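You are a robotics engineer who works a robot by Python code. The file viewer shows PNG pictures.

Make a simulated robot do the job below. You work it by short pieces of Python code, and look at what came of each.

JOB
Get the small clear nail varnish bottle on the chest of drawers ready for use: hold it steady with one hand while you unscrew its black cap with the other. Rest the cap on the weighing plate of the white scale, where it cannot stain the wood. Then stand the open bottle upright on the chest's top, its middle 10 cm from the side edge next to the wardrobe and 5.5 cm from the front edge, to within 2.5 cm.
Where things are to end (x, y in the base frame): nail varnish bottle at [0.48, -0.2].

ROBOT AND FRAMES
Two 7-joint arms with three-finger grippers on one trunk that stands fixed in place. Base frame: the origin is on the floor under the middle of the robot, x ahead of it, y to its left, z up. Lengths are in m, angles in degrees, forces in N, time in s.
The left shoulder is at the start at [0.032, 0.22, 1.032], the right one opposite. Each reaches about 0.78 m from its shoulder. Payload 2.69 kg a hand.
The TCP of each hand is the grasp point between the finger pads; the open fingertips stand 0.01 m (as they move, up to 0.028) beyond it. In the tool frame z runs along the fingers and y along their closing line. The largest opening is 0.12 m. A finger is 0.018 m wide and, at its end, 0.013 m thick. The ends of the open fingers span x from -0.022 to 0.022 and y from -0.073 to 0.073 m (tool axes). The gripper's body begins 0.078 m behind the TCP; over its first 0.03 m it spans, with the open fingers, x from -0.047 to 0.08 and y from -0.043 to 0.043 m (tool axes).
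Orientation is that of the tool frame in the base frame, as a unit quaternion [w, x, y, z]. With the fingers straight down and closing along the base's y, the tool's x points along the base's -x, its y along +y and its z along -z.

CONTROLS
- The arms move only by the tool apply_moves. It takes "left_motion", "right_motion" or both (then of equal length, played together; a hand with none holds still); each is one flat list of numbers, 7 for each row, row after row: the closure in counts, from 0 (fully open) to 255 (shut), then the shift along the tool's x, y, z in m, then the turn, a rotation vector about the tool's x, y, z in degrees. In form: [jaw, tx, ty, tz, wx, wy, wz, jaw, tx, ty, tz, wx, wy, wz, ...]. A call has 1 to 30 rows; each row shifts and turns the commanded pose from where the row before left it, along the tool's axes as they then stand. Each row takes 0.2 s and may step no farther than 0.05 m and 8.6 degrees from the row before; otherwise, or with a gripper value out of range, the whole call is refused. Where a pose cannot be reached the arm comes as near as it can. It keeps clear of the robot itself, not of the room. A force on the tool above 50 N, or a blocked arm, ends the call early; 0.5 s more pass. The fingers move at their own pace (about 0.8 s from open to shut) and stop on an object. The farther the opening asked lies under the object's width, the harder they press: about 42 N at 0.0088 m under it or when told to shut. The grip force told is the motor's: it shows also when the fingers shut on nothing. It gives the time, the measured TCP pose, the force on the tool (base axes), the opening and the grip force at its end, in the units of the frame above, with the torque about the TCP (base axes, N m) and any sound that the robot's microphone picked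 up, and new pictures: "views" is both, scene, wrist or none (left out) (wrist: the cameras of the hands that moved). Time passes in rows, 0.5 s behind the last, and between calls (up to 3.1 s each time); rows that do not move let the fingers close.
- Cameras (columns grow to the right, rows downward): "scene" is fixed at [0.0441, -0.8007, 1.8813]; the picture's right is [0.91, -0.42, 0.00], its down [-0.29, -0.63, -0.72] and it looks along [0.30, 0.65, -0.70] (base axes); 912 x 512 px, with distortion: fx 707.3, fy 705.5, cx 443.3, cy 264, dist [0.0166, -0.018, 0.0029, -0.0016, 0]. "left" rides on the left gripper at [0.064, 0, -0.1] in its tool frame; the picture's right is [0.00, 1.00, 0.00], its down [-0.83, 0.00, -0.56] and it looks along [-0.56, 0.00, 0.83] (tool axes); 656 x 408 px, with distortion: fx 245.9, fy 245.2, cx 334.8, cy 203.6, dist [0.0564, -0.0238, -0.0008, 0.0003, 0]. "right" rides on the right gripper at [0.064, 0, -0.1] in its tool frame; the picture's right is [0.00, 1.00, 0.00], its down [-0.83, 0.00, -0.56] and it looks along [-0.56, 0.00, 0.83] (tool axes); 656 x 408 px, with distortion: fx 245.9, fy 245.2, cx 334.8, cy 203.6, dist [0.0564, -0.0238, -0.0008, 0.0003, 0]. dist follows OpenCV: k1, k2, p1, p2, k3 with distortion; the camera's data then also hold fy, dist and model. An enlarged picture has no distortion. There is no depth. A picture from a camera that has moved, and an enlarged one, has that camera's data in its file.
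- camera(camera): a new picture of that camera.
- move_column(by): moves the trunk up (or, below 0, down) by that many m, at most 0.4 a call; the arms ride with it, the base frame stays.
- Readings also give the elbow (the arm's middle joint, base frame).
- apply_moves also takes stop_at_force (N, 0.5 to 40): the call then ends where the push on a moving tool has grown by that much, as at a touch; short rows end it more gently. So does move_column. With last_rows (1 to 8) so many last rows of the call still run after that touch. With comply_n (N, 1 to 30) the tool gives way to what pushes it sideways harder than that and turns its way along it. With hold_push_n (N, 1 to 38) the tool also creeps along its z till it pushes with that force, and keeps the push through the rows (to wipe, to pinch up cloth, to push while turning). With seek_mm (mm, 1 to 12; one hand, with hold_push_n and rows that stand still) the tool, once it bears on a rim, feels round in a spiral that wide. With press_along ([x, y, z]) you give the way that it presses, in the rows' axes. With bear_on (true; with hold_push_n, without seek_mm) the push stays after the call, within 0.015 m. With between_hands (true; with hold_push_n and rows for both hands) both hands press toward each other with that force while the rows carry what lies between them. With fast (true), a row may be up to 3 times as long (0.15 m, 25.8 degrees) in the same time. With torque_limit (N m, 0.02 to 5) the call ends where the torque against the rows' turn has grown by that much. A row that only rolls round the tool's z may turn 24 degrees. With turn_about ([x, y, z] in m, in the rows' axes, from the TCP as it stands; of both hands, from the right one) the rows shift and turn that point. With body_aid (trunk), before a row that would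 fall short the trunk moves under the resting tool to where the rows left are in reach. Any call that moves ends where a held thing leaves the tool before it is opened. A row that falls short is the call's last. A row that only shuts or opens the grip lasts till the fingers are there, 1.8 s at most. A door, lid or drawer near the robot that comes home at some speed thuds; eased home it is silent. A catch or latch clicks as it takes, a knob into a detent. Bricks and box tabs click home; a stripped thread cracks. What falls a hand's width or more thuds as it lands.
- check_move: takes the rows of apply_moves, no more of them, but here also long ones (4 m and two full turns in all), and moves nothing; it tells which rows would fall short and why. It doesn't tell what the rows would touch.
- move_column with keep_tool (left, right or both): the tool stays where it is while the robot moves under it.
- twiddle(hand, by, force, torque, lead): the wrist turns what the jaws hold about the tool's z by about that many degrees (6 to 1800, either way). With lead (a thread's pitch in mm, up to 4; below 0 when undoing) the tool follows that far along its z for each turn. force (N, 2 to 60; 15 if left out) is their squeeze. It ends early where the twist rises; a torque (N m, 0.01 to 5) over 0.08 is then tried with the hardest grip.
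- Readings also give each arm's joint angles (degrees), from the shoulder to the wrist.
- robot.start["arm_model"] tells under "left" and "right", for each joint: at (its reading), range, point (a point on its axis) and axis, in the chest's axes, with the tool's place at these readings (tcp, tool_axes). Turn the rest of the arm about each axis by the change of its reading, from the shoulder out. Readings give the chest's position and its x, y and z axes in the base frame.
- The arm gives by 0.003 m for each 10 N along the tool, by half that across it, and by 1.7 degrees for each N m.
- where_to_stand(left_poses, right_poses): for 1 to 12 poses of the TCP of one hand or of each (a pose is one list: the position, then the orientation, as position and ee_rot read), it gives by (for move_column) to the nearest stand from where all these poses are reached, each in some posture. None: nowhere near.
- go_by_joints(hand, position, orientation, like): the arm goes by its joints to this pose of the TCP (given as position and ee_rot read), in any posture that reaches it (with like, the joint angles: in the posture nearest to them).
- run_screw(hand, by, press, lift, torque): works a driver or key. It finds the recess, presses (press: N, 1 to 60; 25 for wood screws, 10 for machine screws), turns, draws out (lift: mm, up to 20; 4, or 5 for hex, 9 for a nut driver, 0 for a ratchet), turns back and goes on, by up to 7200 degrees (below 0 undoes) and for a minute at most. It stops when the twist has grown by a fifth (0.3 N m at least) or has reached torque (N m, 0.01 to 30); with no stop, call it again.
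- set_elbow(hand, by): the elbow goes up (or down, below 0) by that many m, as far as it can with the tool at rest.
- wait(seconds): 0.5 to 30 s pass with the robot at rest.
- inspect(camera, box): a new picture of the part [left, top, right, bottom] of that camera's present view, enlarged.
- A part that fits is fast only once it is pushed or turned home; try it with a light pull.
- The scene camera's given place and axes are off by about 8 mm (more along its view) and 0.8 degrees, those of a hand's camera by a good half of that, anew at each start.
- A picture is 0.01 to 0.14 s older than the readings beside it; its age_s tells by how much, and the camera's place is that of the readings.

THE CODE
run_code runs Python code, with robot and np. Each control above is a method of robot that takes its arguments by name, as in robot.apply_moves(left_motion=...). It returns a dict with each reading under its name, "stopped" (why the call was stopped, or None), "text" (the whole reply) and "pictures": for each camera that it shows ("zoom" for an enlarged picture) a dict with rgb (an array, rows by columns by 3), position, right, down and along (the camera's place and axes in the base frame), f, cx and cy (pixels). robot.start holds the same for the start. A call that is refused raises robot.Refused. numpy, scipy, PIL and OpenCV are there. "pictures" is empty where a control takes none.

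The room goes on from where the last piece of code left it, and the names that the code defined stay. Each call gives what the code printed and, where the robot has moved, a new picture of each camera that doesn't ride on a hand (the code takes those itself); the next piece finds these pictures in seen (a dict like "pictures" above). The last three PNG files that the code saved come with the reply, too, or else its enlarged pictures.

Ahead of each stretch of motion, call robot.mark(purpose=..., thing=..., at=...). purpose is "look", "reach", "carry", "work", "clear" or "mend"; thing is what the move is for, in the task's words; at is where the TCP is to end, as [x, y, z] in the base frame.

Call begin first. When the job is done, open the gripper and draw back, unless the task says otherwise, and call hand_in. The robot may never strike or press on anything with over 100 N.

Request:
begin()

```text
The code runs in /workdir/runs/start0.
time: 0.0
left_position: [0.3881, 0.1173, 1.1224]
left_ee_rot: [0.0, 0.0, 1.0, 0.0]
left_force: [0.4, 0.3, 0.6]
left_torque: [0.0, 0.01, -0.01]
left_grip_width: 0.1203
left_gripper_force: 0.1
left_joint angles: [168.3, 17.1, 55.9, 73.2, -34.3, -100.1, 43.1]
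left_elbow: [0.1871, 0.2832, 1.2734]
right_position: [0.3359, -0.2281, 1.14]
right_ee_rot: [0.0, -0.001, 1.0, 0.0]
right_force: [0.6, 0.5, -0.6]
right_torque: [0.0, -0.02, -0.03]
right_grip_width: 0.12
right_gripper_force: 0.1
right_joint angles: [169.6, 40.0, 68.1, 86.2, -45.2, -113.0, 46.4]
right_elbow: [0.155, -0.3874, 1.2398]
trunk travel left (down, up): [-0.396, 0.041]
chest position: [0.013, 0.0019, 1.0379]
chest axes: [[0.9504, -0.0002, -0.3109], [0.0002, 1.0, 0.0], [0.3109, -0.0001, 0.9504]]
at 0 s; pictures: scene
```

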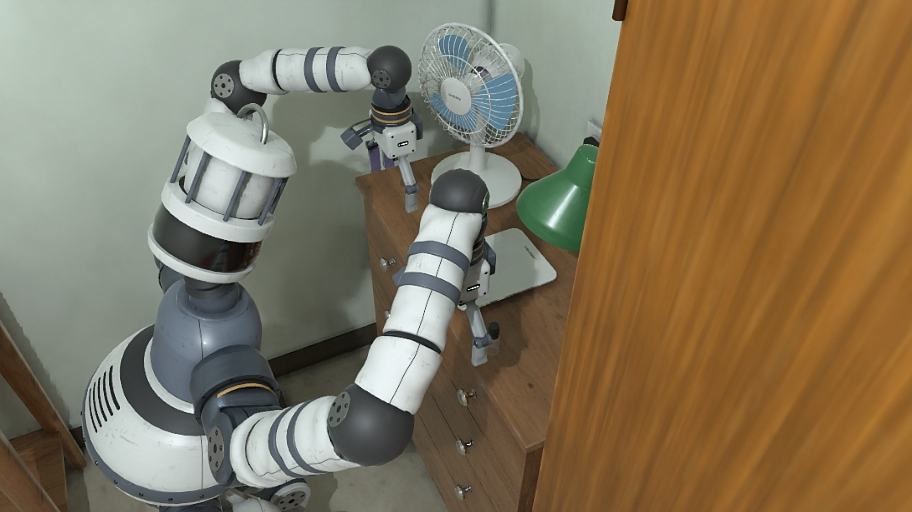

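```python
import json
from PIL import Image
print(robot.start.keys())
print(robot.start['arm_model'])
print(robot.start['text'])
def save(p,name):
    Image.fromarray(p['rgb']).save(name)
L=robot.camera(camera='left'); R=robot.camera(camera='right')
print(L['text']); print(L['pictures'].keys())
l0=L['pictures']['left']; r0=R['pictures']['right']
print({k:v for k,v in l0.items() if k!='rgb'})
print({k:v for k,v in r0.items() if k!='rgb'})
save(l0,'l0.png'); save(r0,'r0.png')
Z=robot.inspect(camera='scene',box=[420,260,580,400])
z0=Z['pictures']['zoom']; save(z0,'z0.png')
print({k:v for k,v in z0.items() if k!='rgb'}, z0['rgb'].shape)
```

```text
dict_keys(['stopped', 'text', 'time', 'left_position', 'left_ee_rot', 'left_force', 'left_torque', 'left_grip_width', 'left_gripper_force', 'left_joint angles', 'left_elbow', 'right_position', 'right_ee_rot', 'right_force', 'right_torque', 'right_grip_width', 'right_gripper_force', 'right_joint angles', 'right_elbow', 'trunk travel left (down, up)', 'chest position', 'chest axes', 'pictures', 'arm_model'])
{'left': {'at': [168.31, 17.12, 55.92, 73.19, -34.3, -100.12, 43.11], 'range': [[-66.0, 170.0], [-23.0, 147.0], [-147.0, 147.0], [2.0, 144.0], [-164.0, 164.0], [-115.0, 115.0], [-172.0, 172.0]], 'point': [[0.02, 0.1542, 0.0], [0.02, 0.2202, 0.0], [0.0369, 0.2459, 0.0818], [0.0933, 0.2835, 0.2761], [0.1477, 0.2401, 0.334], [0.2626, 0.1172, 0.4054], [0.2797, 0.1172, 0.3531]], 'axis': [[0.0, -1.0, 0.0], [-0.9793, 0.0, 0.2026], [-0.1936, -0.2943, -0.9359], [0.7777, 0.5355, -0.3293], [-0.6285, 0.6726, -0.3905], [-0.6494, -0.7302, -0.2125], [-0.311, 0.0001, 0.9504]], 'slides': [False, False, False, False, False, False, False], 'tcp': [0.3312, 0.1171, 0.1959], 'tool_axes': [[-0.9504, -0.0002, -0.311], [-0.0002, 1.0, -0.0001], [0.311,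 -0.0001, -0.9504]]}, 'right': {'at': [169.6, 40.03, 68.12, 86.18, -45.24, -112.98, 46.36], 'range': [[-66.0, 170.0], [-23.0, 147.0], [-147.0, 147.0], [2.0, 144.0], [-164.0, 164.0], [-115.0, 115.0], [-172.0, 172.0]], 'point': [[0.02, -0.1542, 0.0], [0.02, -0.2202, 0.0], [0.0321, -0.2764, 0.0658], [0.0737, -0.3874, 0.234], [0.1182, -0.3496, 0.3032], [0.2064, -0.2279, 0.4072], [0.2235, -0.2279, 0.3549]], 'axis': [[0.0, -1.0, 0.0], [0.9836, 0.0, -0.1806], [0.1383, -0.6432, 0.7531], [-0.8694, 0.2854, 0.4034], [0.4825, 0.6661, 0.5688], [0.6877, -0.6903, 0.225], [0.311, 0.0, -0.9504]], 'slides': [False, False, False, False, False, False, False], 'tcp': [0.275, -0.2279, 0.1977], 'tool_axes': [[-0.9504, 0.0002, -0.311], [0.0002, 1.0, 0.0001], [0.311, 0.0, -0.9504]]}}
time: 0.0
left_position: [0.3881, 0.1173, 1.1224]
left_ee_rot: [0.0, 0.0, 1.0, 0.0]
left_force: [0.4, 0.3, 0.6]
left_torque: [0.0, 0.01, -0.01]
left_grip_width: 0.1203
left_gripper_force: 0.1
left_joint angles: [168.3, 17.1, 55.9, 73.2, -34.3, -100.1, 43.1]
left_elbow: [0.1871, 0.2832, 1.2734]
right_position: [0.3359, -0.2281, 1.14]
right_ee_rot: [0.0, -0.001, 1.0, 0.0]
right_force: [0.6, 0.5, -0.6]
right_torque: [0.0, -0.02, -0.03]
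right_grip_width: 0.12
right_gripper_force: 0.1
right_joint angles: [169.6, 40.0, 68.1, 86.2, -45.2, -113.0, 46.4]
right_elbow: [0.155, -0.3874, 1.2398]
trunk travel left (down, up): [-0.396, 0.041]
chest position: [0.013, 0.0019, 1.0379]
chest axes: [[0.9504, -0.0002, -0.3109], [0.0002, 1.0, 0.0], [0.3109, -0.0001, 0.9504]]
taken
dict_keys(['left'])
{'position': array([0.324 , 0.1194, 1.2231]), 'right': array([ 5.3e-03,  1.0e+00, -8.0e-04]), 'down': array([ 0.8312, -0.004 ,  0.5559]), 'along': array([ 0.5559, -0.0036, -0.8312]), 'f': 245.9, 'cx': 334.8, 'cy': 203.6, 'fy': 245.2, 'dist': array([ 0.0564, -0.0238, -0.0008,  0.0003,  0.    ]), 'model': 'radial', 'age_s': 0.044}
{'position': array([ 0.2725, -0.2289,  1.2401]), 'right': array([-4.9e-03,  1.0e+00,  4.0e-04]), 'down': array([0.8301, 0.0038, 0.5577]), 'along': array([ 0.5577,  0.0031, -0.8301]), 'f': 245.9, 'cx': 334.8, 'cy': 203.6, 'fy': 245.2, 'dist': array([ 0.0564, -0.0238, -0.0008,  0.0003,  0.    ]), 'model': 'radial', 'age_s': 0.051}
{'position': array([ 0.0441, -0.8007,  1.8813]), 'right': array([ 0.9056, -0.4242,  0.    ]), 'down': array([-0.2949, -0.6296, -0.7188]), 'along': array([ 0.3049,  0.6509, -0.6952]), 'f': 2593.2, 'cx': 247.8, 'cy': 14.9, 'age_s': 0.107} (514, 912, 3)
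at 0 s; pictures: l0.png, r0.png, z0.png
```

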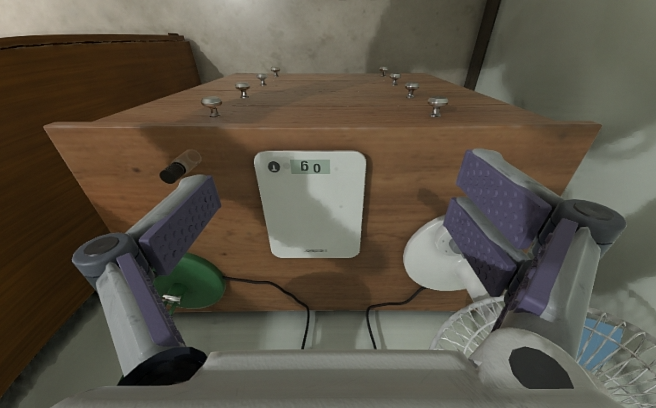

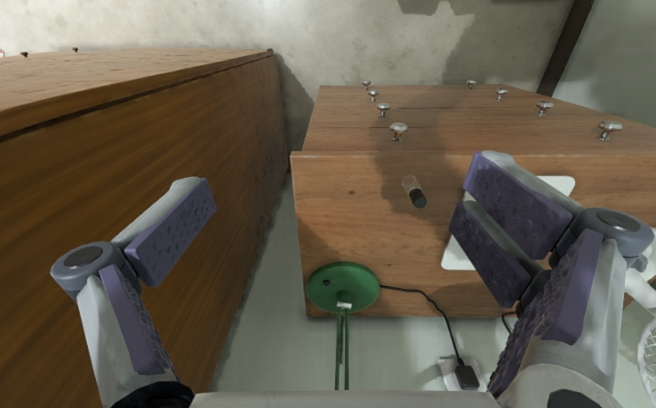

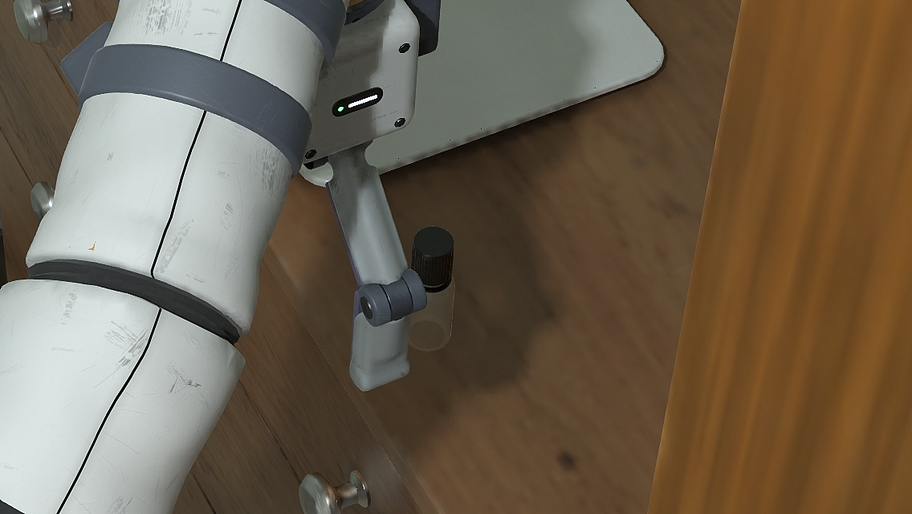

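```python
def zoom(cam,box,name=None):
    z=robot.inspect(camera=cam,box=box)['pictures']['zoom']
    if name: save(z,name)
    return z
zl=zoom('left',[140,135,220,195],'zl.png')
zr=zoom('right',[375,162,455,222],'zr.png')
zs=zoom('scene',[465,312,515,362],'zs.png')
for z in (zl,zr,zs): print({k:v for k,v in z.items() if k!='rgb'}, z['rgb'].shape)
s0=robot.start['pictures']['scene']
```

```text
{'position': array([0.324 , 0.1194, 1.2231]), 'right': array([ 5.3e-03,  1.0e+00, -8.0e-04]), 'down': array([ 0.8312, -0.004 ,  0.5559]), 'along': array([ 0.5559, -0.0036, -0.8312]), 'f': 1701.3, 'cx': 1377.4, 'cy': 468.9, 'age_s': 0.044} (412, 656, 3)
{'position': array([ 0.2725, -0.2289,  1.2401]), 'right': array([-4.9e-03,  1.0e+00,  4.0e-04]), 'down': array([0.8301, 0.0038, 0.5577]), 'along': array([ 0.5577,  0.0031, -0.8301]), 'f': 1686.9, 'cx': -216.7, 'cy': 285.0, 'age_s': 0.051} (412, 656, 3)
{'position': array([ 0.0441, -0.8007,  1.8813]), 'right': array([ 0.9056, -0.4242,  0.    ]), 'down': array([-0.2949, -0.6296, -0.7188]), 'along': array([ 0.3049,  0.6509, -0.6952]), 'f': 7263.5, 'cx': -23.5, 'cy': -494.2, 'age_s': 0.107} (514, 912, 3)
at 0 s; pictures: zl.png, zr.png, zs.png
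```

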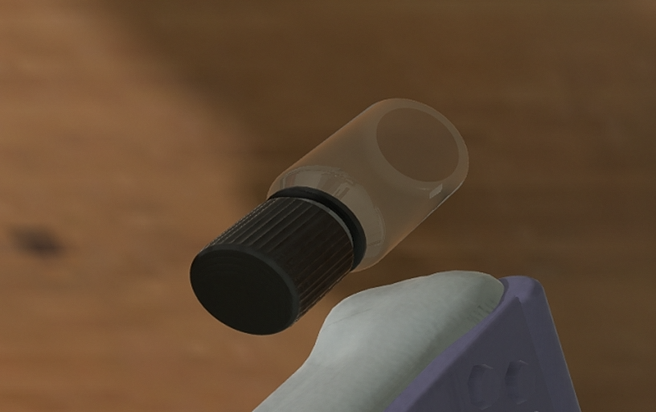

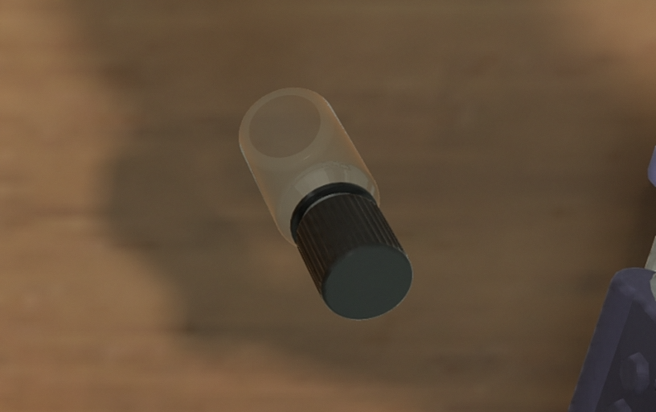

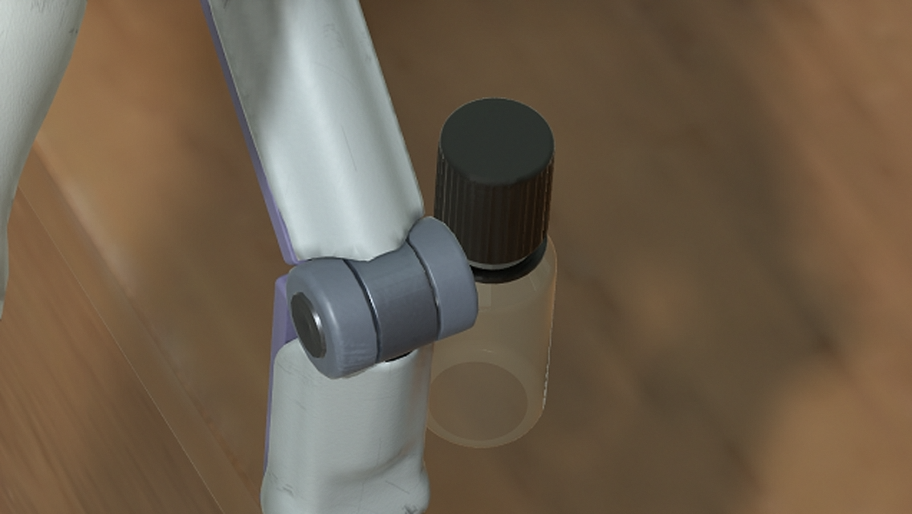

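```python
import cv2
from scipy.spatial.transform import Rotation as Rot
np.set_printoptions(precision=4,suppress=True,linewidth=150)
def ray(p,u,v):
    fy=p.get('fy',p['f'])
    if 'dist' in p:
        K=np.array([[p['f'],0,p['cx']],[0,fy,p['cy']],[0,0,1.]])
        x,y=cv2.undistortPoints(np.array([[[u,v]]],float),K,np.array(p['dist'],float))[0,0]
    else:
        x,y=(u-p['cx'])/p['f'],(v-p['cy'])/fy
    d=np.array(p['along'])+x*np.array(p['right'])+y*np.array(p['down'])
    return np.array(p['position']),d/np.linalg.norm(d)
def proj(p,X):
    X=np.atleast_2d(X)-p['position']
    c=np.stack([X@p['right'],X@p['down'],X@p['along']],1)
    K=np.array([[p['f'],0,p['cx']],[0,p.get('fy',p['f']),p['cy']],[0,0,1.]])
    return cv2.projectPoints(c,np.zeros(3),np.zeros(3),K,np.array(p.get('dist',np.zeros(5)),float))[0][:,0]
def tri(*rs):
    A=np.zeros((3,3));b=np.zeros(3)
    for o,d in rs:
        M=np.eye(3)-np.outer(d,d);A+=M;b+=M@o
    X=np.linalg.solve(A,b)
    return X,[round(float(np.linalg.norm(np.cross(X-o,d))),4) for o,d in rs]
def onz(p,u,v,z):
    o,d=ray(p,u,v); return o+d*(z-o[2])/d[2]
print('cap top',tri(ray(zl,241,291),ray(zr,367,282)),tri(ray(zl,241,291),ray(zr,367,282),ray(zs,497,141)))
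print('foot',tri(ray(zl,416,146),ray(zr,284,126)),tri(ray(zl,416,146),ray(zr,284,126),ray(zs,481,400)))
print('corner FR',tri(ray(l0,44,126),ray(r0,290,154)),tri(ray(l0,44,126),ray(r0,290,154),ray(s0,526,446)))
print('corner FL',tri(ray(l0,602,124),ray(s0,356,178)))
zls=zoom('left',[235,140,395,270],'zls.png')
zrs=zoom('right',[270,130,470,330],'zrs.png')
zss=zoom('scene',[340,110,620,470],'zss.png')
```

```text
cap top (array([ 0.4766, -0.1   ,  0.933 ]), [0.0007, 0.0007]) (array([ 0.4742, -0.0983,  0.9363]), [0.001, 0.0031, 0.0026])
foot (array([ 0.4772, -0.1003,  0.8612]), [0.0004, 0.0004]) (array([ 0.4746, -0.0986,  0.8657]), [0.0011, 0.0032, 0.0027])
corner FR (array([ 0.4323, -0.3019,  0.8561]), [0.0003, 0.0003]) (array([ 0.4298, -0.2961,  0.8644]), [0.0025, 0.0044, 0.0029])
corner FL (array([0.4164, 0.4535, 0.9034]), [0.0036, 0.0036])
at 0 s; pictures: zls.png, zrs.png, zss.png
```

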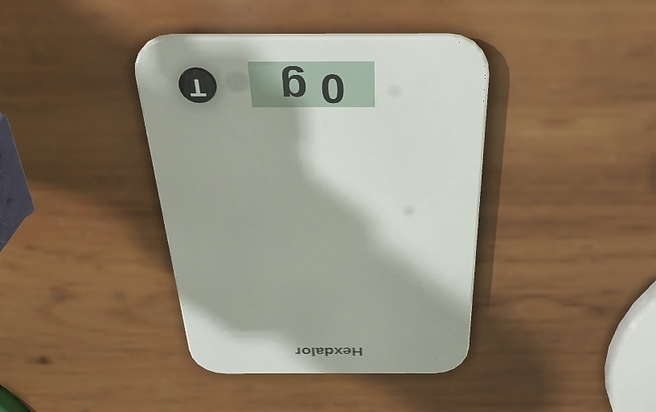

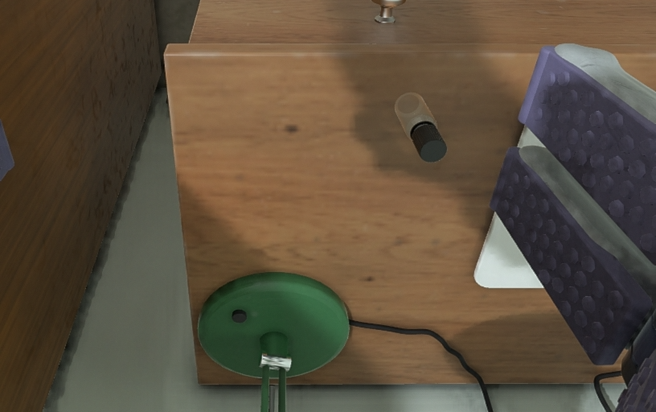

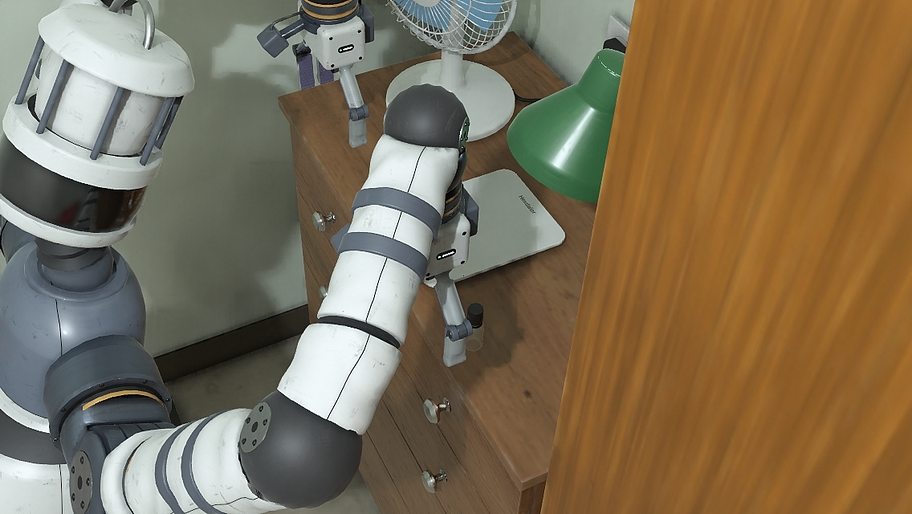

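```python
za=zoom('scene',[490,115,640,265],'za.png')
zb=zoom('right',[280,250,410,400],'zb.png')
zc=zoom('left',[0,220,300,408],'zc.png')
for z in (za,zb,zc): print({k:v for k,v in z.items() if k in('f','cx','cy')}, z['rgb'].shape)
```

```text
{'f': 2411.7, 'cx': 40.5, 'cy': 510.3} (514, 912, 3)
{'f': 692.5, 'cx': 299.5, 'cy': -130.5} (412, 656, 3)
{'f': 522.5, 'cx': 727.5, 'cy': -34.4} (412, 656, 3)
at 0 s; pictures: za.png, zb.png, zc.png
```

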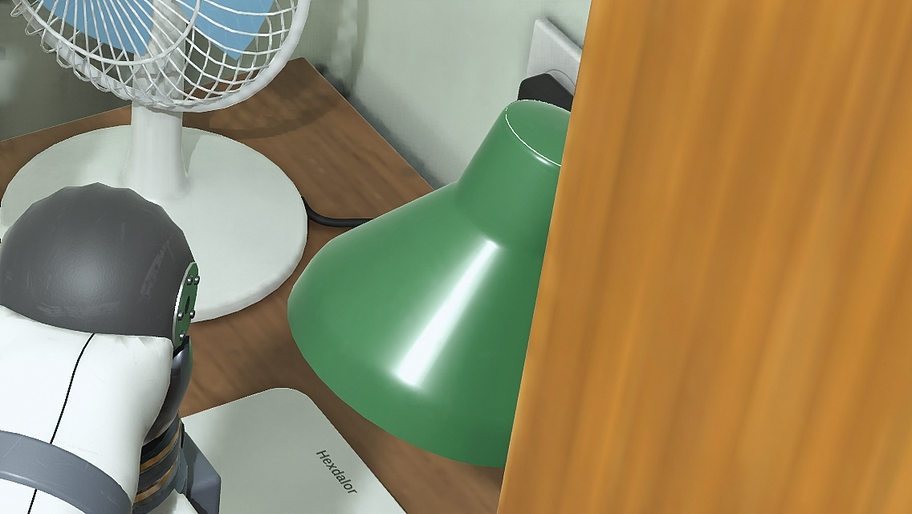

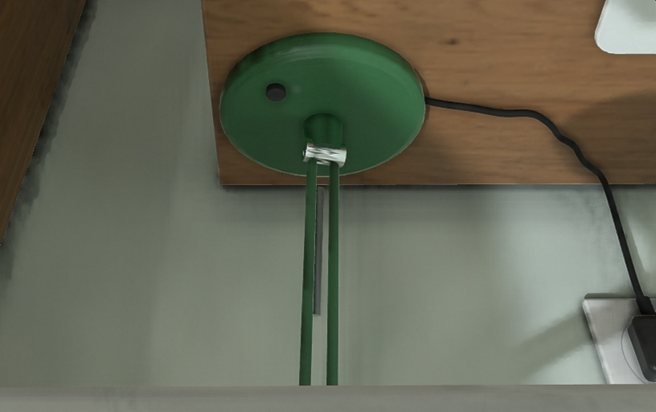

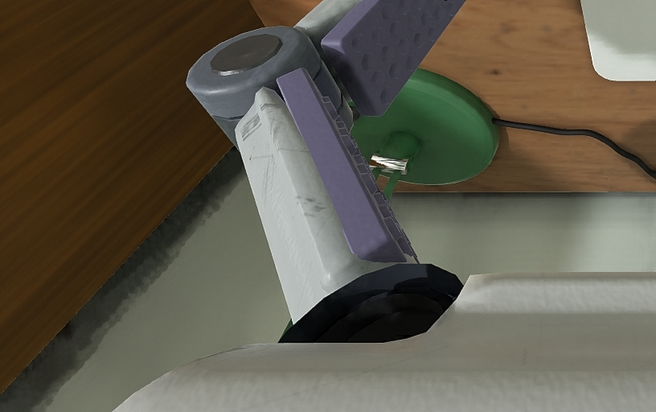

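```python
H,e=tri(ray(zb,325,154),ray(zc,388,163)); print('hinge',H,e)
a=onz(zb,305,151,H[2]); b=onz(zb,346,157,H[2]); print(a,b,np.degrees(np.arctan2(*(b-a)[:2])))
o,d=ray(zc,283,335); print('green bit',[o+d*(y-o[1])/d[1] for y in(-0.1,-0.15,-0.2,-0.25)])
for nm,(u,v) in dict(top=(548,133),rimL=(289,305),rimC=(450,350),rimB=(480,466)).items():
    o,d=ray(za,u,v); print(nm,[o+d*(y-o[1])/d[1] for y in(-0.1,-0.15,-0.18,-0.21,-0.25)])
# scale
print('scale far-right corner',tri(ray(zls,198,366),ray(zrs,477,284),ray(z0,660,65)),tri(ray(zls,198,366),ray(zrs,477,284)))
for z in (0.875,0.885):
    print([onz(zls,u,v,z) for u,v in[(130,34),(491,34),(468,373),(193,373),(198,85),(312,107)]])
print('top edge',[onz(l0,u,v,0.86) for u,v in[(44,126),(200,127),(320,128),(450,127),(601,125)]],[onz(zrs,u,v,0.86) for u,v in[(166,54),(400,54),(198,384)]])
print('knob',tri(ray(l0,211,101),ray(r0,398,127),ray(s0,462,397)))
print('wardrobe front bottom',onz(r0,272,52,0.0),onz(l0,184,38,0.0))
print('fan base',onz(l0,403,255,0.87), onz(s0,477,180,0.88))
```

```text
hinge [ 0.7558 -0.2065  0.9153] [0.0013, 0.0013]
[ 0.7543 -0.2221  0.9153] [ 0.7619 -0.1899  0.9153] 13.371213897364456
green bit [array([ 0.6156, -0.1   ,  1.1111]), array([ 0.682 , -0.15  ,  1.0856]), array([ 0.7484, -0.2   ,  1.0601]), array([ 0.8149, -0.25  ,  1.0346])]
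top [array([ 0.619 , -0.1   ,  1.2627]), array([ 0.578 , -0.15  ,  1.3069]), array([ 0.5534, -0.18  ,  1.3334]), array([ 0.5287, -0.21  ,  1.3598]), array([ 0.4959, -0.25  ,  1.3952])]
rimL [array([ 0.493, -0.1  ,  1.209]), array([ 0.461, -0.15 ,  1.257]), array([ 0.4417, -0.18  ,  1.2858]), array([ 0.4225, -0.21  ,  1.3145]), array([ 0.3969, -0.25  ,  1.3529])]
rimC [array([ 0.584 , -0.1   ,  1.1505]), array([ 0.5455, -0.15  ,  1.2026]), array([ 0.5224, -0.18  ,  1.2339]), array([ 0.4992, -0.21  ,  1.2652]), array([ 0.4684, -0.25  ,  1.3069])]
rimB [array([ 0.6133, -0.1   ,  1.0646]), array([ 0.5727, -0.15  ,  1.1229]), array([ 0.5483, -0.18  ,  1.1579]), array([ 0.524 , -0.21  ,  1.1928]), array([ 0.4915, -0.25  ,  1.2395])]
scale far-right corner (array([ 0.6687, -0.0004,  0.8859]), [0.0016, 0.0038, 0.003]) (array([ 0.6752, -0.0008,  0.881 ]), [0.0007, 0.0007])
[array([ 0.4618, -0.0037,  0.875 ]), array([0.4626, 0.166 , 0.875 ]), array([0.6873, 0.1665, 0.875 ]), array([ 0.6866, -0.0068,  0.875 ]), array([0.4881, 0.0246, 0.875 ]), array([0.5003, 0.0796, 0.875 ])]
[array([ 0.4578, -0.0001,  0.885 ]), array([0.4586, 0.1646, 0.885 ]), array([0.6769, 0.1652, 0.885 ]), array([ 0.6761, -0.0032,  0.885 ]), array([0.4834, 0.0273, 0.885 ]), array([0.4953, 0.0807, 0.885 ])]
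top edge [array([ 0.4314, -0.2976,  0.86  ]), array([ 0.4322, -0.0767,  0.86  ]), array([0.4331, 0.0968, 0.86  ]), array([0.4337, 0.2856, 0.86  ]), array([0.4342, 0.4969, 0.86  ])] [array([ 0.4344, -0.3001,  0.86  ]), array([ 0.4335, -0.114 ,  0.86  ]), array([ 0.8898, -0.3018,  0.86  ])]
knob (array([ 0.4159, -0.1001,  0.758 ]), [0.0022, 0.0053, 0.0046])
wardrobe front bottom [ 0.3323 -0.4939  0.    ] [ 0.3326 -0.4912  0.    ]
fan base [0.6845 0.2532 0.87  ] [0.6737 0.3586 0.88  ]
at 0 s; pictures: none, as the robot has not moved
```

```python
zh=zoom('right',[322,290,366,320],'zh.png')
im=za['rgb'].astype(int)
m=((im[...,1]-im[...,0]>25)&(im[...,1]-im[...,2]>15)).astype(np.uint8)
m[:,:270]=0
m=cv2.morphologyEx(m,cv2.MORPH_CLOSE,np.ones((5,5),np.uint8))
cs,_=cv2.findContours(m,cv2.RETR_EXTERNAL,cv2.CHAIN_APPROX_NONE)
c=max(cs,key=len)[:,0]
rim=np.array([p for p in c if (p[1]>262 and p[0]<490)],float)
zt=zoom('scene',[570,135,610,170],'zt.png')
vis=za['rgb'].copy()
for p in rim: cv2.circle(vis,tuple(int(x) for x in p),1,(255,0,0),-1)
Image.fromarray(vis).save('vis.png')
```

```text
at 0 s; pictures: zh.png, zt.png, vis.png
```

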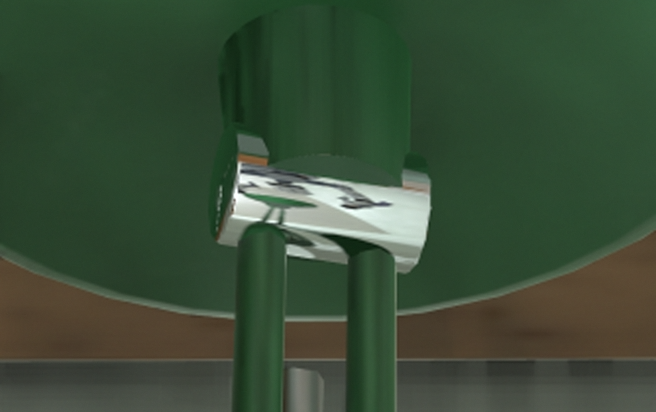

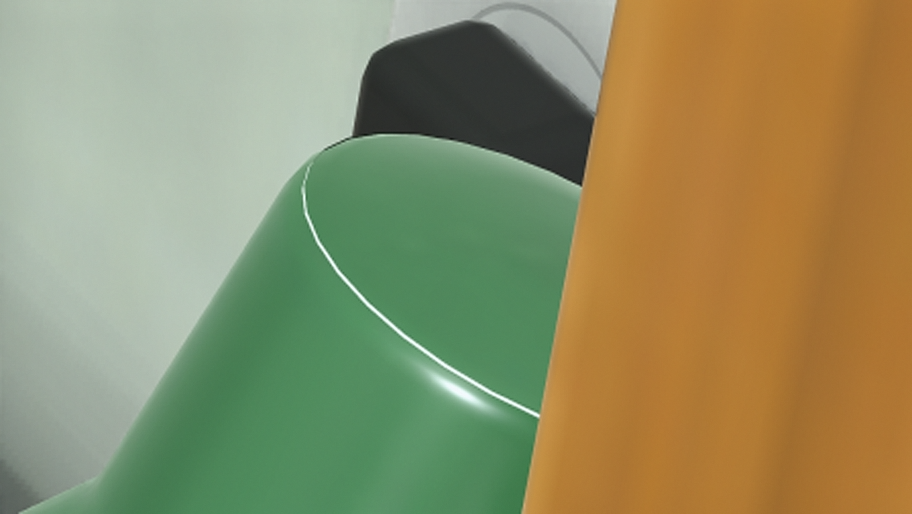

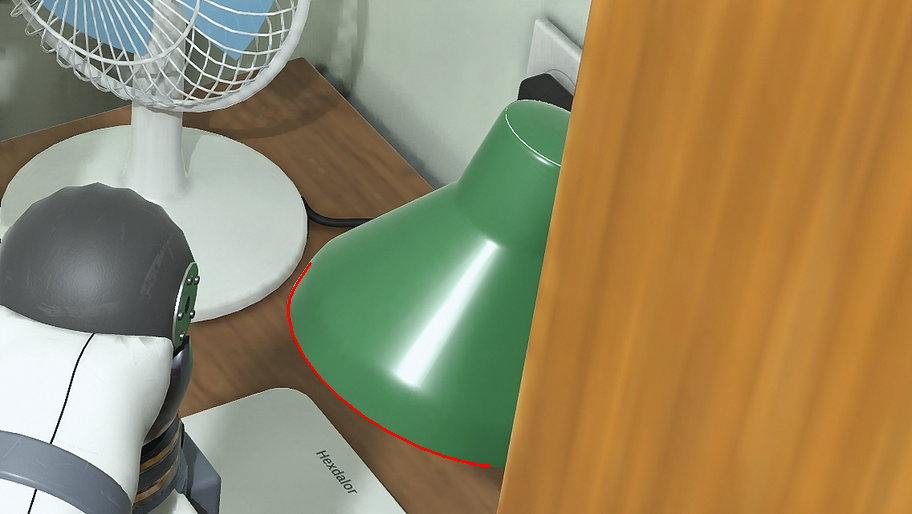

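```python
from scipy.optimize import least_squares
for pa,pb in [((238,163),(430,193)),((218,243),(410,273))]:
    a=onz(zh,*pa,0.92); b=onz(zh,*pb,0.92); print('hinge yaw',np.degrees(np.arctan2(*(b-a)[:2])))
rim2=rim[rim[:,1]>305][::8]
top=[(310,160),(303,187),(306,213),(318,241),(339,273),(370,306),(403,335),(445,365),(490,392),(538,415),(355,137),(400,134),(450,139),(500,152),(545,169),(580,186)]
def fit(yaw_fixed=None,plane_yaw=14):
    def res(q):
        reach,z,tilt,yaw,Rr,rt,Ln=q
        if yaw_fixed is not None: yaw=np.radians(yaw_fixed)
        f=np.array([-np.cos(yaw),np.sin(yaw),0]); py=np.radians(plane_yaw); fp=np.array([-np.cos(py),np.sin(py),0])
        C=H+fp*reach; C[2]=z
        ax=-f*np.sin(tilt)+np.array([0,0,np.cos(tilt)])
        out=[]
        for pts,p,c,r in((rim2,za,C,Rr),(top,zt,C+ax*Ln,rt)):
            for u,v in pts:
                o,d=ray(p,u,v); X=o+d*((c-o)@ax)/(d@ax); out.append(np.linalg.norm(X-c)-r)
        res.C=C;res.ax=ax
        return np.array(out)
    s=least_squares(res,[0.22,1.2,0.4,0.23,0.075,0.025,0.11]); res(s.x)
    return s.x,np.sqrt(np.mean(s.fun**2)),res.C,res.ax
for yf,py in[(None,14),(10,10),(14,14),(18,18)]:
    x,e,C,ax=fit(yf,py)
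    u=np.cross(ax,[0,1,0]);u/=np.linalg.norm(u);v=np.cross(ax,u)
    P=np.array([C+x[4]*(u*np.cos(t)+v*np.sin(t)) for t in np.linspace(0,6.28,100)])
    print(x,round(e,5),C,ax,'min',P.min(0),'max',P.max(0),[round(np.linalg.norm(P-[0.477,-0.1,z],axis=1).min(),3) for z in(1.14,1.16,1.18)])
```

```text
hinge yaw 14.134499482128012
hinge yaw 14.448441952867107
[0.2275 1.2027 0.3444 0.2922 0.0673 0.0242 0.1195] 0.00021 [ 0.535  -0.1514  1.2027] [ 0.3233 -0.0973  0.9413] min [ 0.4713 -0.2185  1.18  ] max [ 0.5988 -0.0844  1.2255] [np.float64(0.084), np.float64(0.064), np.float64(0.045)]
[ 0.2319  1.2143  0.3422 47.4394  0.0682  0.025   0.1163] 0.00055 [ 0.5275 -0.1662  1.2143] [ 0.3305 -0.0583  0.942 ] min [ 0.4631 -0.2343  1.1915] max [ 0.5918 -0.0982  1.2372] [np.float64(0.091), np.float64(0.072), np.float64(0.053)]
[   0.2275    1.2012    0.3532 -142.7084    0.0673    0.025     0.1198] 0.00029 [ 0.5351 -0.1515  1.2012] [ 0.3356 -0.0837  0.9383] min [ 0.4718 -0.2185  1.1779] max [ 0.5985 -0.0844  1.2244] [np.float64(0.082), np.float64(0.063), np.float64(0.044)]
[ 0.2212  1.1895  0.338  77.599   0.069   0.0243  0.1217] 0.00023 [ 0.5454 -0.1381  1.1895] [ 0.3153 -0.1025  0.9434] min [ 0.48   -0.2068  1.1666] max [ 0.6109 -0.0695  1.2124] [np.float64(0.073), np.float64(0.054), np.float64(0.035)]
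at 0 s; pictures: none, as the robot has not moved
```

```python
state=dict(robot.start)
def q2R(q): return Rot.from_quat([q[1],q[2],q[3],q[0]])
def R2q(R):
    x,y,z,w=R.as_quat(); return [float(w),float(x),float(y),float(z)]
def pose(h,s=None):
    s=s or state
    return np.array(s[h+'_position'],float),q2R(s[h+'_ee_rot'])
def side(yaw,pitch,up):
    y,p=np.radians(yaw),np.radians(pitch)
    z=np.array([np.cos(y)*np.cos(p),np.sin(y)*np.cos(p),-np.sin(p)])
    yy=np.array([-np.sin(y),np.cos(y),0])*(-1 if up else 1)
    return Rot.from_matrix(np.stack([np.cross(yy,z),yy,z],1))
DOWN=q2R([0,0,1,0])
def down(yaw): return Rot.from_euler('z',yaw,degrees=True)*DOWN
def rows_from(p0,R0,seq):
    out=[]
    for jaw,p,R in seq:
        out+= [float(jaw)]+list(map(float,R0.inv().apply(p-p0)))+list(map(float,(R0.inv()*R).as_rotvec(degrees=True)))
        p0,R0=np.array(p),R
    return out
def line(p0,R0,p1,R1,n,j0,j1=None,ease=True):
    j1=j0 if j1 is None else j1
    rv=(R0.inv()*R1).as_rotvec(); seq=[]
    for i in range(1,n+1):
        t=i/n; s=(0.5*t+0.5*(3*t*t-2*t**3)) if ease else t
        seq.append((j0+(j1-j0)*t,np.array(p0)+(np.array(p1)-p0)*s,R0*Rot.from_rotvec(rv*s)))
    return seq
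AM=robot.start['arm_model']
def fk(h,q,s=None):
    s=s or state
    m=AM[h]; R=Rot.identity(); t=np.zeros(3); pts=[]
    for a,p,ax,qi in zip(m['at'],m['point'],m['axis'],q):
        p=np.array(p); pts.append(R.apply(p)+t)
        r=Rot.from_rotvec(np.array(ax)*np.radians(qi-a))
        t=R.apply(p-r.apply(p))+t; R=R*r
    tcp=R.apply(m['tcp'])+t; T=R.as_matrix()@np.array(m['tool_axes']).T
    C=np.array(s['chest axes']).T; c=np.array(s['chest position'])
    return C@tcp+c,Rot.from_matrix(C@T),np.array(pts)@C.T+c
print(fk('right',state['right_joint angles']))
pR,RR=pose('right'); pL,RL=pose('left')
B=np.array([0.4765,-0.100,0.86])
for up in (False,True):
  for yaw in (0,15,25):
    Rg=side(yaw,6,up); pg=B+[0,0,0.027]-Rg.apply([0,0,0.012]); pre=pg-Rg.apply([0,0,0.07])+[0,0,0.02]
    pw=pg+[-0.03,0.06,0.015]
    r=robot.check_move(right_motion=rows_from(pR,RR,[(100,pre,Rg),(100,pg,Rg),(100,pw,Rg),(100,pg+[0.005,-0.1,0],Rg)]))
    print(up,yaw,r['text'])
for yaw in (0,-45,-90):
    r=robot.check_move(left_motion=rows_from(pL,RL,[(100,np.array([0.445,-0.04,1.0]),down(yaw)),(100,np.array([0.445,-0.04,0.955]),down(yaw)),(100,np.array([0.575,0.08,0.91]),down(yaw))]))
    print(yaw,r['text'])
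print(r.keys())
```

```text
(array([ 0.3356, -0.2259,  1.1402]), Rotation.from_matrix(array([[-1.    ,  0.0006, -0.0009],
                            [ 0.0006,  1.    , -0.0006],
                            [ 0.0009, -0.0006, -1.    ]])), array([[ 0.032 , -0.1523,  1.0317],
       [ 0.032 , -0.2183,  1.0317],
       [ 0.0639, -0.2745,  1.0905],
       [ 0.1558, -0.3854,  1.2375],
       [ 0.2196, -0.3476,  1.2893],
       [ 0.3358, -0.2258,  1.3606],
       [ 0.3357, -0.2258,  1.3056]]))
False 0 right hand would fall short: row 1, 2, 3, 4 (row 1: joint 4 at its end (1 is at the shoulder); short by 0.115 m and 37.0 degrees; another posture of the arm reaches the last pose; with body_aid the robot looks for a place from which the rows are in reach)
False 15 right hand would fall short: row 1, 2, 3, 4 (row 1: joint 4 at its end (1 is at the shoulder); short by 0.115 m and 38.0 degrees; another posture of the arm reaches the last pose; with body_aid the robot looks for a place from which the rows are in reach)
False 25 right hand would fall short: row 1, 2, 3, 4 (row 1: joint 4 at its end (1 is at the shoulder); short by 0.11 m and 38.0 degrees; another posture of the arm reaches the last pose; with body_aid the robot looks for a place from which the rows are in reach)
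True 0 right hand would fall short: row 1, 4 (row 1: joint 4 at its end (1 is at the shoulder); short by 0.036 m and 25.0 degrees; another posture of the arm reaches the last pose; with body_aid the robot looks for a place from which the rows are in reach)
True 15 right hand would fall short: row 1, 2, 3, 4 (row 1: joint 4 at its end (1 is at the shoulder); short by 0.08 m and 54.0 degrees; another posture of the arm reaches the last pose; with body_aid the robot looks for a place from which the rows are in reach)
True 25 right hand would fall short: row 1, 2, 3, 4 (row 1: joint 4, 7 at its end (1 is at the shoulder); short by 0.058 m and 37.0 degrees; another posture of the arm reaches the last pose; with body_aid the robot looks for a place from which the rows are in reach)
0 left hand would fall short: row 3 (row 3: the arm is stretched; short by 0.013 m and 0.0 degrees; the last pose is in reach with the trunk moved by -0.05 m; with body_aid the robot looks for a place from which the rows are in reach)
-45 left hand would fall short: row 3 (row 3: the arm is stretched; short by 0.011 m and 0.0 degrees; the last pose is in reach with the trunk moved by -0.05 m; with body_aid the robot looks for a place from which the rows are in reach)
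-90 left hand would fall short: row 3 (row 3: the arm is stretched; short by 0.02 m and 0.0 degrees; the last pose is in reach with the trunk moved by -0.05 m; with body_aid the robot looks for a place from which the rows are in reach)
dict_keys(['stopped', 'text', 'left hand would fall short', 'pictures'])
at 0 s; pictures: scene
```

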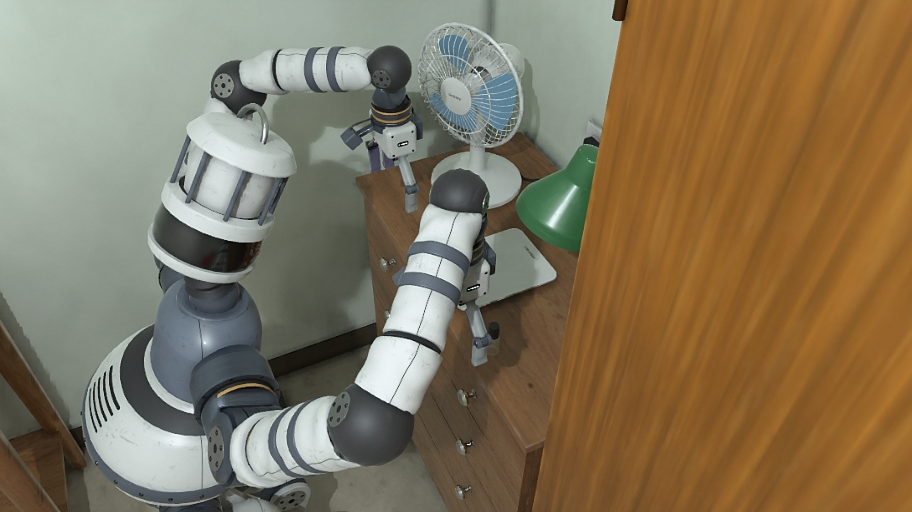

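```python
def rotm(ax,a):
    K=np.array([[0,-ax[2],ax[1]],[ax[2],0,-ax[0]],[-ax[1],ax[0],0]]); return np.eye(3)+np.sin(a)*K+(1-np.cos(a))*K@K
AMn={h:dict(at=np.array(AM[h]['at']),p=np.array(AM[h]['point']),ax=np.array([np.array(a)/np.linalg.norm(a) for a in AM[h]['axis']]),tcp=np.array(AM[h]['tcp']),T=np.array(AM[h]['tool_axes']).T,rng=np.array(AM[h]['range'])) for h in AM}
def fkm(h,q,s=None):
    s=s or state; m=AMn[h]; R=np.eye(3); t=np.zeros(3); pts=[]
    for i in range(7):
        p=m['p'][i]; pts.append(R@p+t); r=rotm(m['ax'][i],np.radians(q[i]-m['at'][i])); t=R@(p-r@p)+t; R=R@r
    C=np.array(s['chest axes']).T; c=np.array(s['chest position'])
    return C@(R@m['tcp']+t)+c, C@R@m['T'], np.array(pts)@C.T+c
def ik(h,p,R,q0,w=1e-5):
    Rm=R.as_matrix(); rng=AMn[h]['rng']
    def res(q):
        a,b,_=fkm(h,q); return np.r_[a-p,0.2*Rot.from_matrix(b@Rm.T).as_rotvec(),w*(q-q0)]
    s=least_squares(res,np.clip(q0,rng[:,0]+.1,rng[:,1]-.1),bounds=(rng[:,0],rng[:,1]),x_scale=50,max_nfev=60)
    return s.x,np.linalg.norm(s.fun[:6])
q0=np.array(state['right_joint angles'])
for q4 in (120,130,135,140,144):
    q=q0.copy(); q[3]=q4; P=fkm('right',q)[2]; print(q4,np.linalg.norm(P[5]-P[1]))
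rs=np.random.RandomState(0)
for yaw in (10,22):
    Rg=side(yaw,4,False); pg=B+[0,0,0.027]-Rg.apply([0,0,0.012])
    sols=[]
    for k in range(30):
        rng=AMn['right']['rng']; q,e=ik('right',pg,Rg,rng[:,0]+rs.rand(7)*(rng[:,1]-rng[:,0]))
        if e<1e-3: sols.append(np.r_[q.round(0),fkm('right',q)[2][3]])
    print(yaw); print(np.array(sorted(sols,key=lambda s:s[-1])))
```

```text
120 0.3296034534048639
130 0.28869838431754047
135 0.26741946786426374
140 0.24564732142963897
144 0.22790532576257355
10
[[  26.       21.      147.      136.      156.      -56.       38.        0.0917   -0.3073    0.7595]
 [  37.       33.      134.      136.      153.      -63.       56.        0.1322   -0.3596    0.7959]
 [  44.       38.      126.      136.      -28.       67.     -116.        0.1528   -0.3788    0.819 ]
 [  49.       40.      121.      136.      152.      -69.       68.        0.1659   -0.3885    0.835 ]
 [  51.       41.      119.      136.      -28.       70.     -110.        0.1698   -0.3911    0.84  ]
 [  53.       42.      116.      136.      152.      -71.       72.        0.1754   -0.3945    0.8473]
 [  65.       45.      103.      136.      152.      -76.       81.        0.2006   -0.4055    0.8831]
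 [  82.       46.       85.      136.      154.      -81.       93.        0.2306   -0.4084    0.9318]
 [  89.       45.       77.      136.      155.      -84.       97.        0.2423   -0.4058    0.9531]
 [  90.       45.       76.      136.      -25.       84.      -82.        0.2441   -0.4052    0.9565]
 [  97.       44.       69.      136.      156.      -86.      103.        0.2552   -0.3997    0.9784]
 [ 100.       43.       66.      136.      157.      -87.      106.        0.2599   -0.3965    0.9882]
 [ 102.       42.       64.      136.      -22.       88.      -73.        0.2626   -0.3943    0.9942]
 [ 124.       27.       39.      136.      -14.       96.      -49.        0.2947   -0.3362    1.0835]
 [ 126.       26.       37.      136.      -13.       96.      -47.        0.2964   -0.3284    1.0911]
 [ 140.       -2.       18.      136.        3.       99.      -14.        0.2924   -0.1979    1.1635]]
22
[[  39.       46.      135.      136.      164.      -47.       60.        0.1288   -0.4123    0.8353]
 [  39.       46.      135.      136.      164.      -47.       60.        0.1288   -0.4123    0.8353]
 [  51.       52.      121.      136.      159.      -51.       74.        0.1528   -0.4325    0.8733]
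 [  55.       53.      116.      136.      157.      -52.       78.        0.1597   -0.4365    0.8845]
 [  58.       54.      114.      136.      157.      -53.       79.        0.1633   -0.4383    0.8904]
 [  60.       54.      111.      136.      156.      -53.       81.        0.1664   -0.4397    0.8957]
 [  62.       55.      108.      136.      155.      -54.       83.        0.1704   -0.4413    0.9024]
 [  85.       56.       84.      136.      152.      -60.       97.        0.2003   -0.4449    0.955 ]
 [  86.       56.       82.      136.      152.      -60.       98.        0.2019   -0.4447    0.958 ]
 [  88.       56.       80.      136.      -28.       61.      -81.        0.2043   -0.4443    0.9623]
 [  94.       55.       73.      136.      151.      -63.      103.        0.2124   -0.4421    0.9774]
 [  95.       55.       72.      136.      151.      -63.      104.        0.214    -0.4415    0.9804]
 [ 105.       53.       61.      136.      -30.       66.      -70.        0.2272   -0.4346    1.0057]
 [ -66.      132.     -130.      136.      150.      -70.      117.        0.2421   -0.4219    1.0352]
 [ -66.      132.     -130.      136.      150.      -70.      117.        0.242    -0.4219    1.0352]
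 [ -66.      132.     -130.      136.      -30.       70.      -63.        0.2423   -0.4216    1.0357]
 [ -52.      143.     -147.      136.      -29.       78.      -48.        0.2677   -0.381     1.0911]
 [ 137.       20.       19.      136.      -25.       87.      -30.        0.287    -0.3083    1.1432]]
at 0 s; pictures: none, as the robot has not moved
```

```python
Rg=side(24,4,False); pg=B+[0,0,0.027]-Rg.apply([0,0,0.012])
for back,upz,yaw in [(0.03,0.02,24),(0.035,0.03,30),(0.04,0.035,36)]:
    Rp=side(yaw,4,False); pre=B+[0,0,0.027+upz]-Rp.apply([0,0,0.012+back])
    q,e=ik('right',pre,Rp,np.array([88,56,80,136,-28,61,-81.])); print(pre,q,e)
Rp=side(30,4,False); pre=B+[0,0,0.027+0.03]-Rp.apply([0,0,0.012+0.035])
qp,e=ik('right',pre,Rp,np.array([88,56,80,136,-28,61,-81.]))
seq=[]
for t in np.linspace(0,1,21)[1:]:
    q=q0+(qp-q0)*t; a,b,P=fkm('right',q); seq.append((0,a,Rot.from_matrix(b)))
    print(round(t,2),a,'z',b[:,2],'x',b[:,0],'wrist',P[5],'elbow',P[3])
print(robot.check_move(right_motion=rows_from(pR,RR,seq+[(0,pg,Rg)]))['text'])
```

```text
[ 0.4382 -0.117   0.9099] [ 89.9132  63.0116  79.9749 143.1667 -26.7787  58.6745 -82.3297] 4.532876937333474e-07
[ 0.4359 -0.1234  0.9203] [ 92.2427  69.4973  80.8772 142.4947 -26.7878  45.4269 -80.1208] 1.3369811062046903e-06
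[ 0.4345 -0.1305  0.9256] [ 92.8064  74.6432  82.7417 139.9595 -29.6473  31.8992 -75.928 ] 2.305106377257099e-06
0.05 [ 0.3524 -0.2031  1.1145] z [ 0.0066  0.1042 -0.9945] x [-0.9903 -0.1372 -0.0209] wrist [ 0.3509 -0.226   1.3337] elbow [ 0.1668 -0.3915  1.2252]
0.1 [ 0.3656 -0.1795  1.0909] z [ 0.0095  0.2118 -0.9772] x [-0.9638 -0.2584 -0.0654] wrist [ 0.3635 -0.2262  1.3063] elbow [ 0.1767 -0.3974  1.2122]
0.15 [ 0.3758 -0.156   1.0698] z [ 0.0101  0.3196 -0.9474] x [-0.9248 -0.3573 -0.1304] wrist [ 0.3735 -0.2264  1.2786] elbow [ 0.1853 -0.4032  1.1987]
0.2 [ 0.3834 -0.1329  1.0514] z [ 0.0105  0.4252 -0.905 ] x [-0.8775 -0.43   -0.2122] wrist [ 0.381  -0.2267  1.2509] elbow [ 0.1927 -0.4089  1.1847]
0.25 [ 0.389  -0.1109  1.0359] z [ 0.013   0.5259 -0.8504] x [-0.8255 -0.4742 -0.3059] wrist [ 0.3861 -0.2269  1.2233] elbow [ 0.1989 -0.4145  1.1705]
0.3 [ 0.3933 -0.0905  1.0231] z [ 0.0201  0.6195 -0.7847] x [-0.7715 -0.4896 -0.4063] wrist [ 0.3888 -0.2271  1.1961] elbow [ 0.2037 -0.4199  1.156 ]
0.35 [ 0.3967 -0.0723  1.013 ] z [ 0.0338  0.7037 -0.7097] x [-0.7172 -0.4774 -0.5076] wrist [ 0.3892 -0.2274  1.1694] elbow [ 0.2072 -0.4252  1.1415]
0.4 [ 0.3998 -0.0565  1.0052] z [ 0.056   0.7765 -0.6276] x [-0.6633 -0.4409 -0.6046] wrist [ 0.3875 -0.2277  1.1435] elbow [ 0.2095 -0.4304  1.1269]
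0.45 [ 0.403  -0.0436  0.9992] z [ 0.0877  0.8364 -0.541 ] x [-0.6096 -0.3844 -0.6932] wrist [ 0.3836 -0.228   1.1184] elbow [ 0.2105 -0.4355  1.1126]
0.5 [ 0.4065 -0.0339  0.9946] z [ 0.13   0.882 -0.453] x [-0.5554 -0.3136 -0.7701] wrist [ 0.3778 -0.2284  1.0944] elbow [ 0.2103 -0.4404  1.0985]
0.55 [ 0.4105 -0.0276  0.9909] z [ 0.1827  0.9122 -0.3666] x [-0.4998 -0.2349 -0.8336] wrist [ 0.3702 -0.2288  1.0716] elbow [ 0.2089 -0.4452  1.0847]
0.6 [ 0.4151 -0.0249  0.9873] z [ 0.2455  0.9265 -0.2851] x [-0.4419 -0.1547 -0.8835] wrist [ 0.361  -0.2292  1.0501] elbow [ 0.2064 -0.4498  1.0714]
0.65 [ 0.4201 -0.0258  0.9835] z [ 0.3171  0.9245 -0.2113] x [-0.3817 -0.0795 -0.9208] wrist [ 0.3502 -0.2296  1.0301] elbow [ 0.2027 -0.4543  1.0587]
0.7 [ 0.4253 -0.0303  0.9789] z [ 0.3957  0.9064 -0.148 ] x [-0.3196 -0.0151 -0.9474] wrist [ 0.338  -0.2301  1.0115] elbow [ 0.1981 -0.4586  1.0467]
0.75 [ 0.4303 -0.0383  0.9731] z [ 0.479   0.8723 -0.0975] x [-0.2575  0.0336 -0.9656] wrist [ 0.3247 -0.2306  0.9946] elbow [ 0.1926 -0.4628  1.0353]
0.8 [ 0.4347 -0.0496  0.9658] z [ 0.5644  0.8232 -0.0613] x [-0.1979  0.0629 -0.9781] wrist [ 0.3103 -0.2311  0.9793] elbow [ 0.1862 -0.4668  1.0249]
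0.85 [ 0.438  -0.0641  0.9568] z [ 0.6487  0.7599 -0.0405] x [-0.1444  0.0708 -0.9869] wrist [ 0.295  -0.2317  0.9657] elbow [ 0.179  -0.4707  1.0152]
0.9 [ 0.4396 -0.0815  0.9461] z [ 0.7288  0.6838 -0.0354] x [-0.101   0.0563 -0.9932] wrist [ 0.279  -0.2322  0.9539] elbow [ 0.1712 -0.4744  1.0066]
0.95 [ 0.4391 -0.1014  0.9339] z [ 0.8015  0.5962 -0.0455] x [-0.0717  0.0204 -0.9972] wrist [ 0.2624 -0.2328  0.9438] elbow [ 0.1628 -0.4779  0.9989]
1.0 [ 0.4359 -0.1234  0.9203] z [ 0.8639  0.4988 -0.0698] x [-0.0604 -0.0349 -0.9975] wrist [ 0.2455 -0.2334  0.9356] elbow [ 0.1539 -0.4813  0.9923]
every row is in reach
at 0 s; pictures: scene
```

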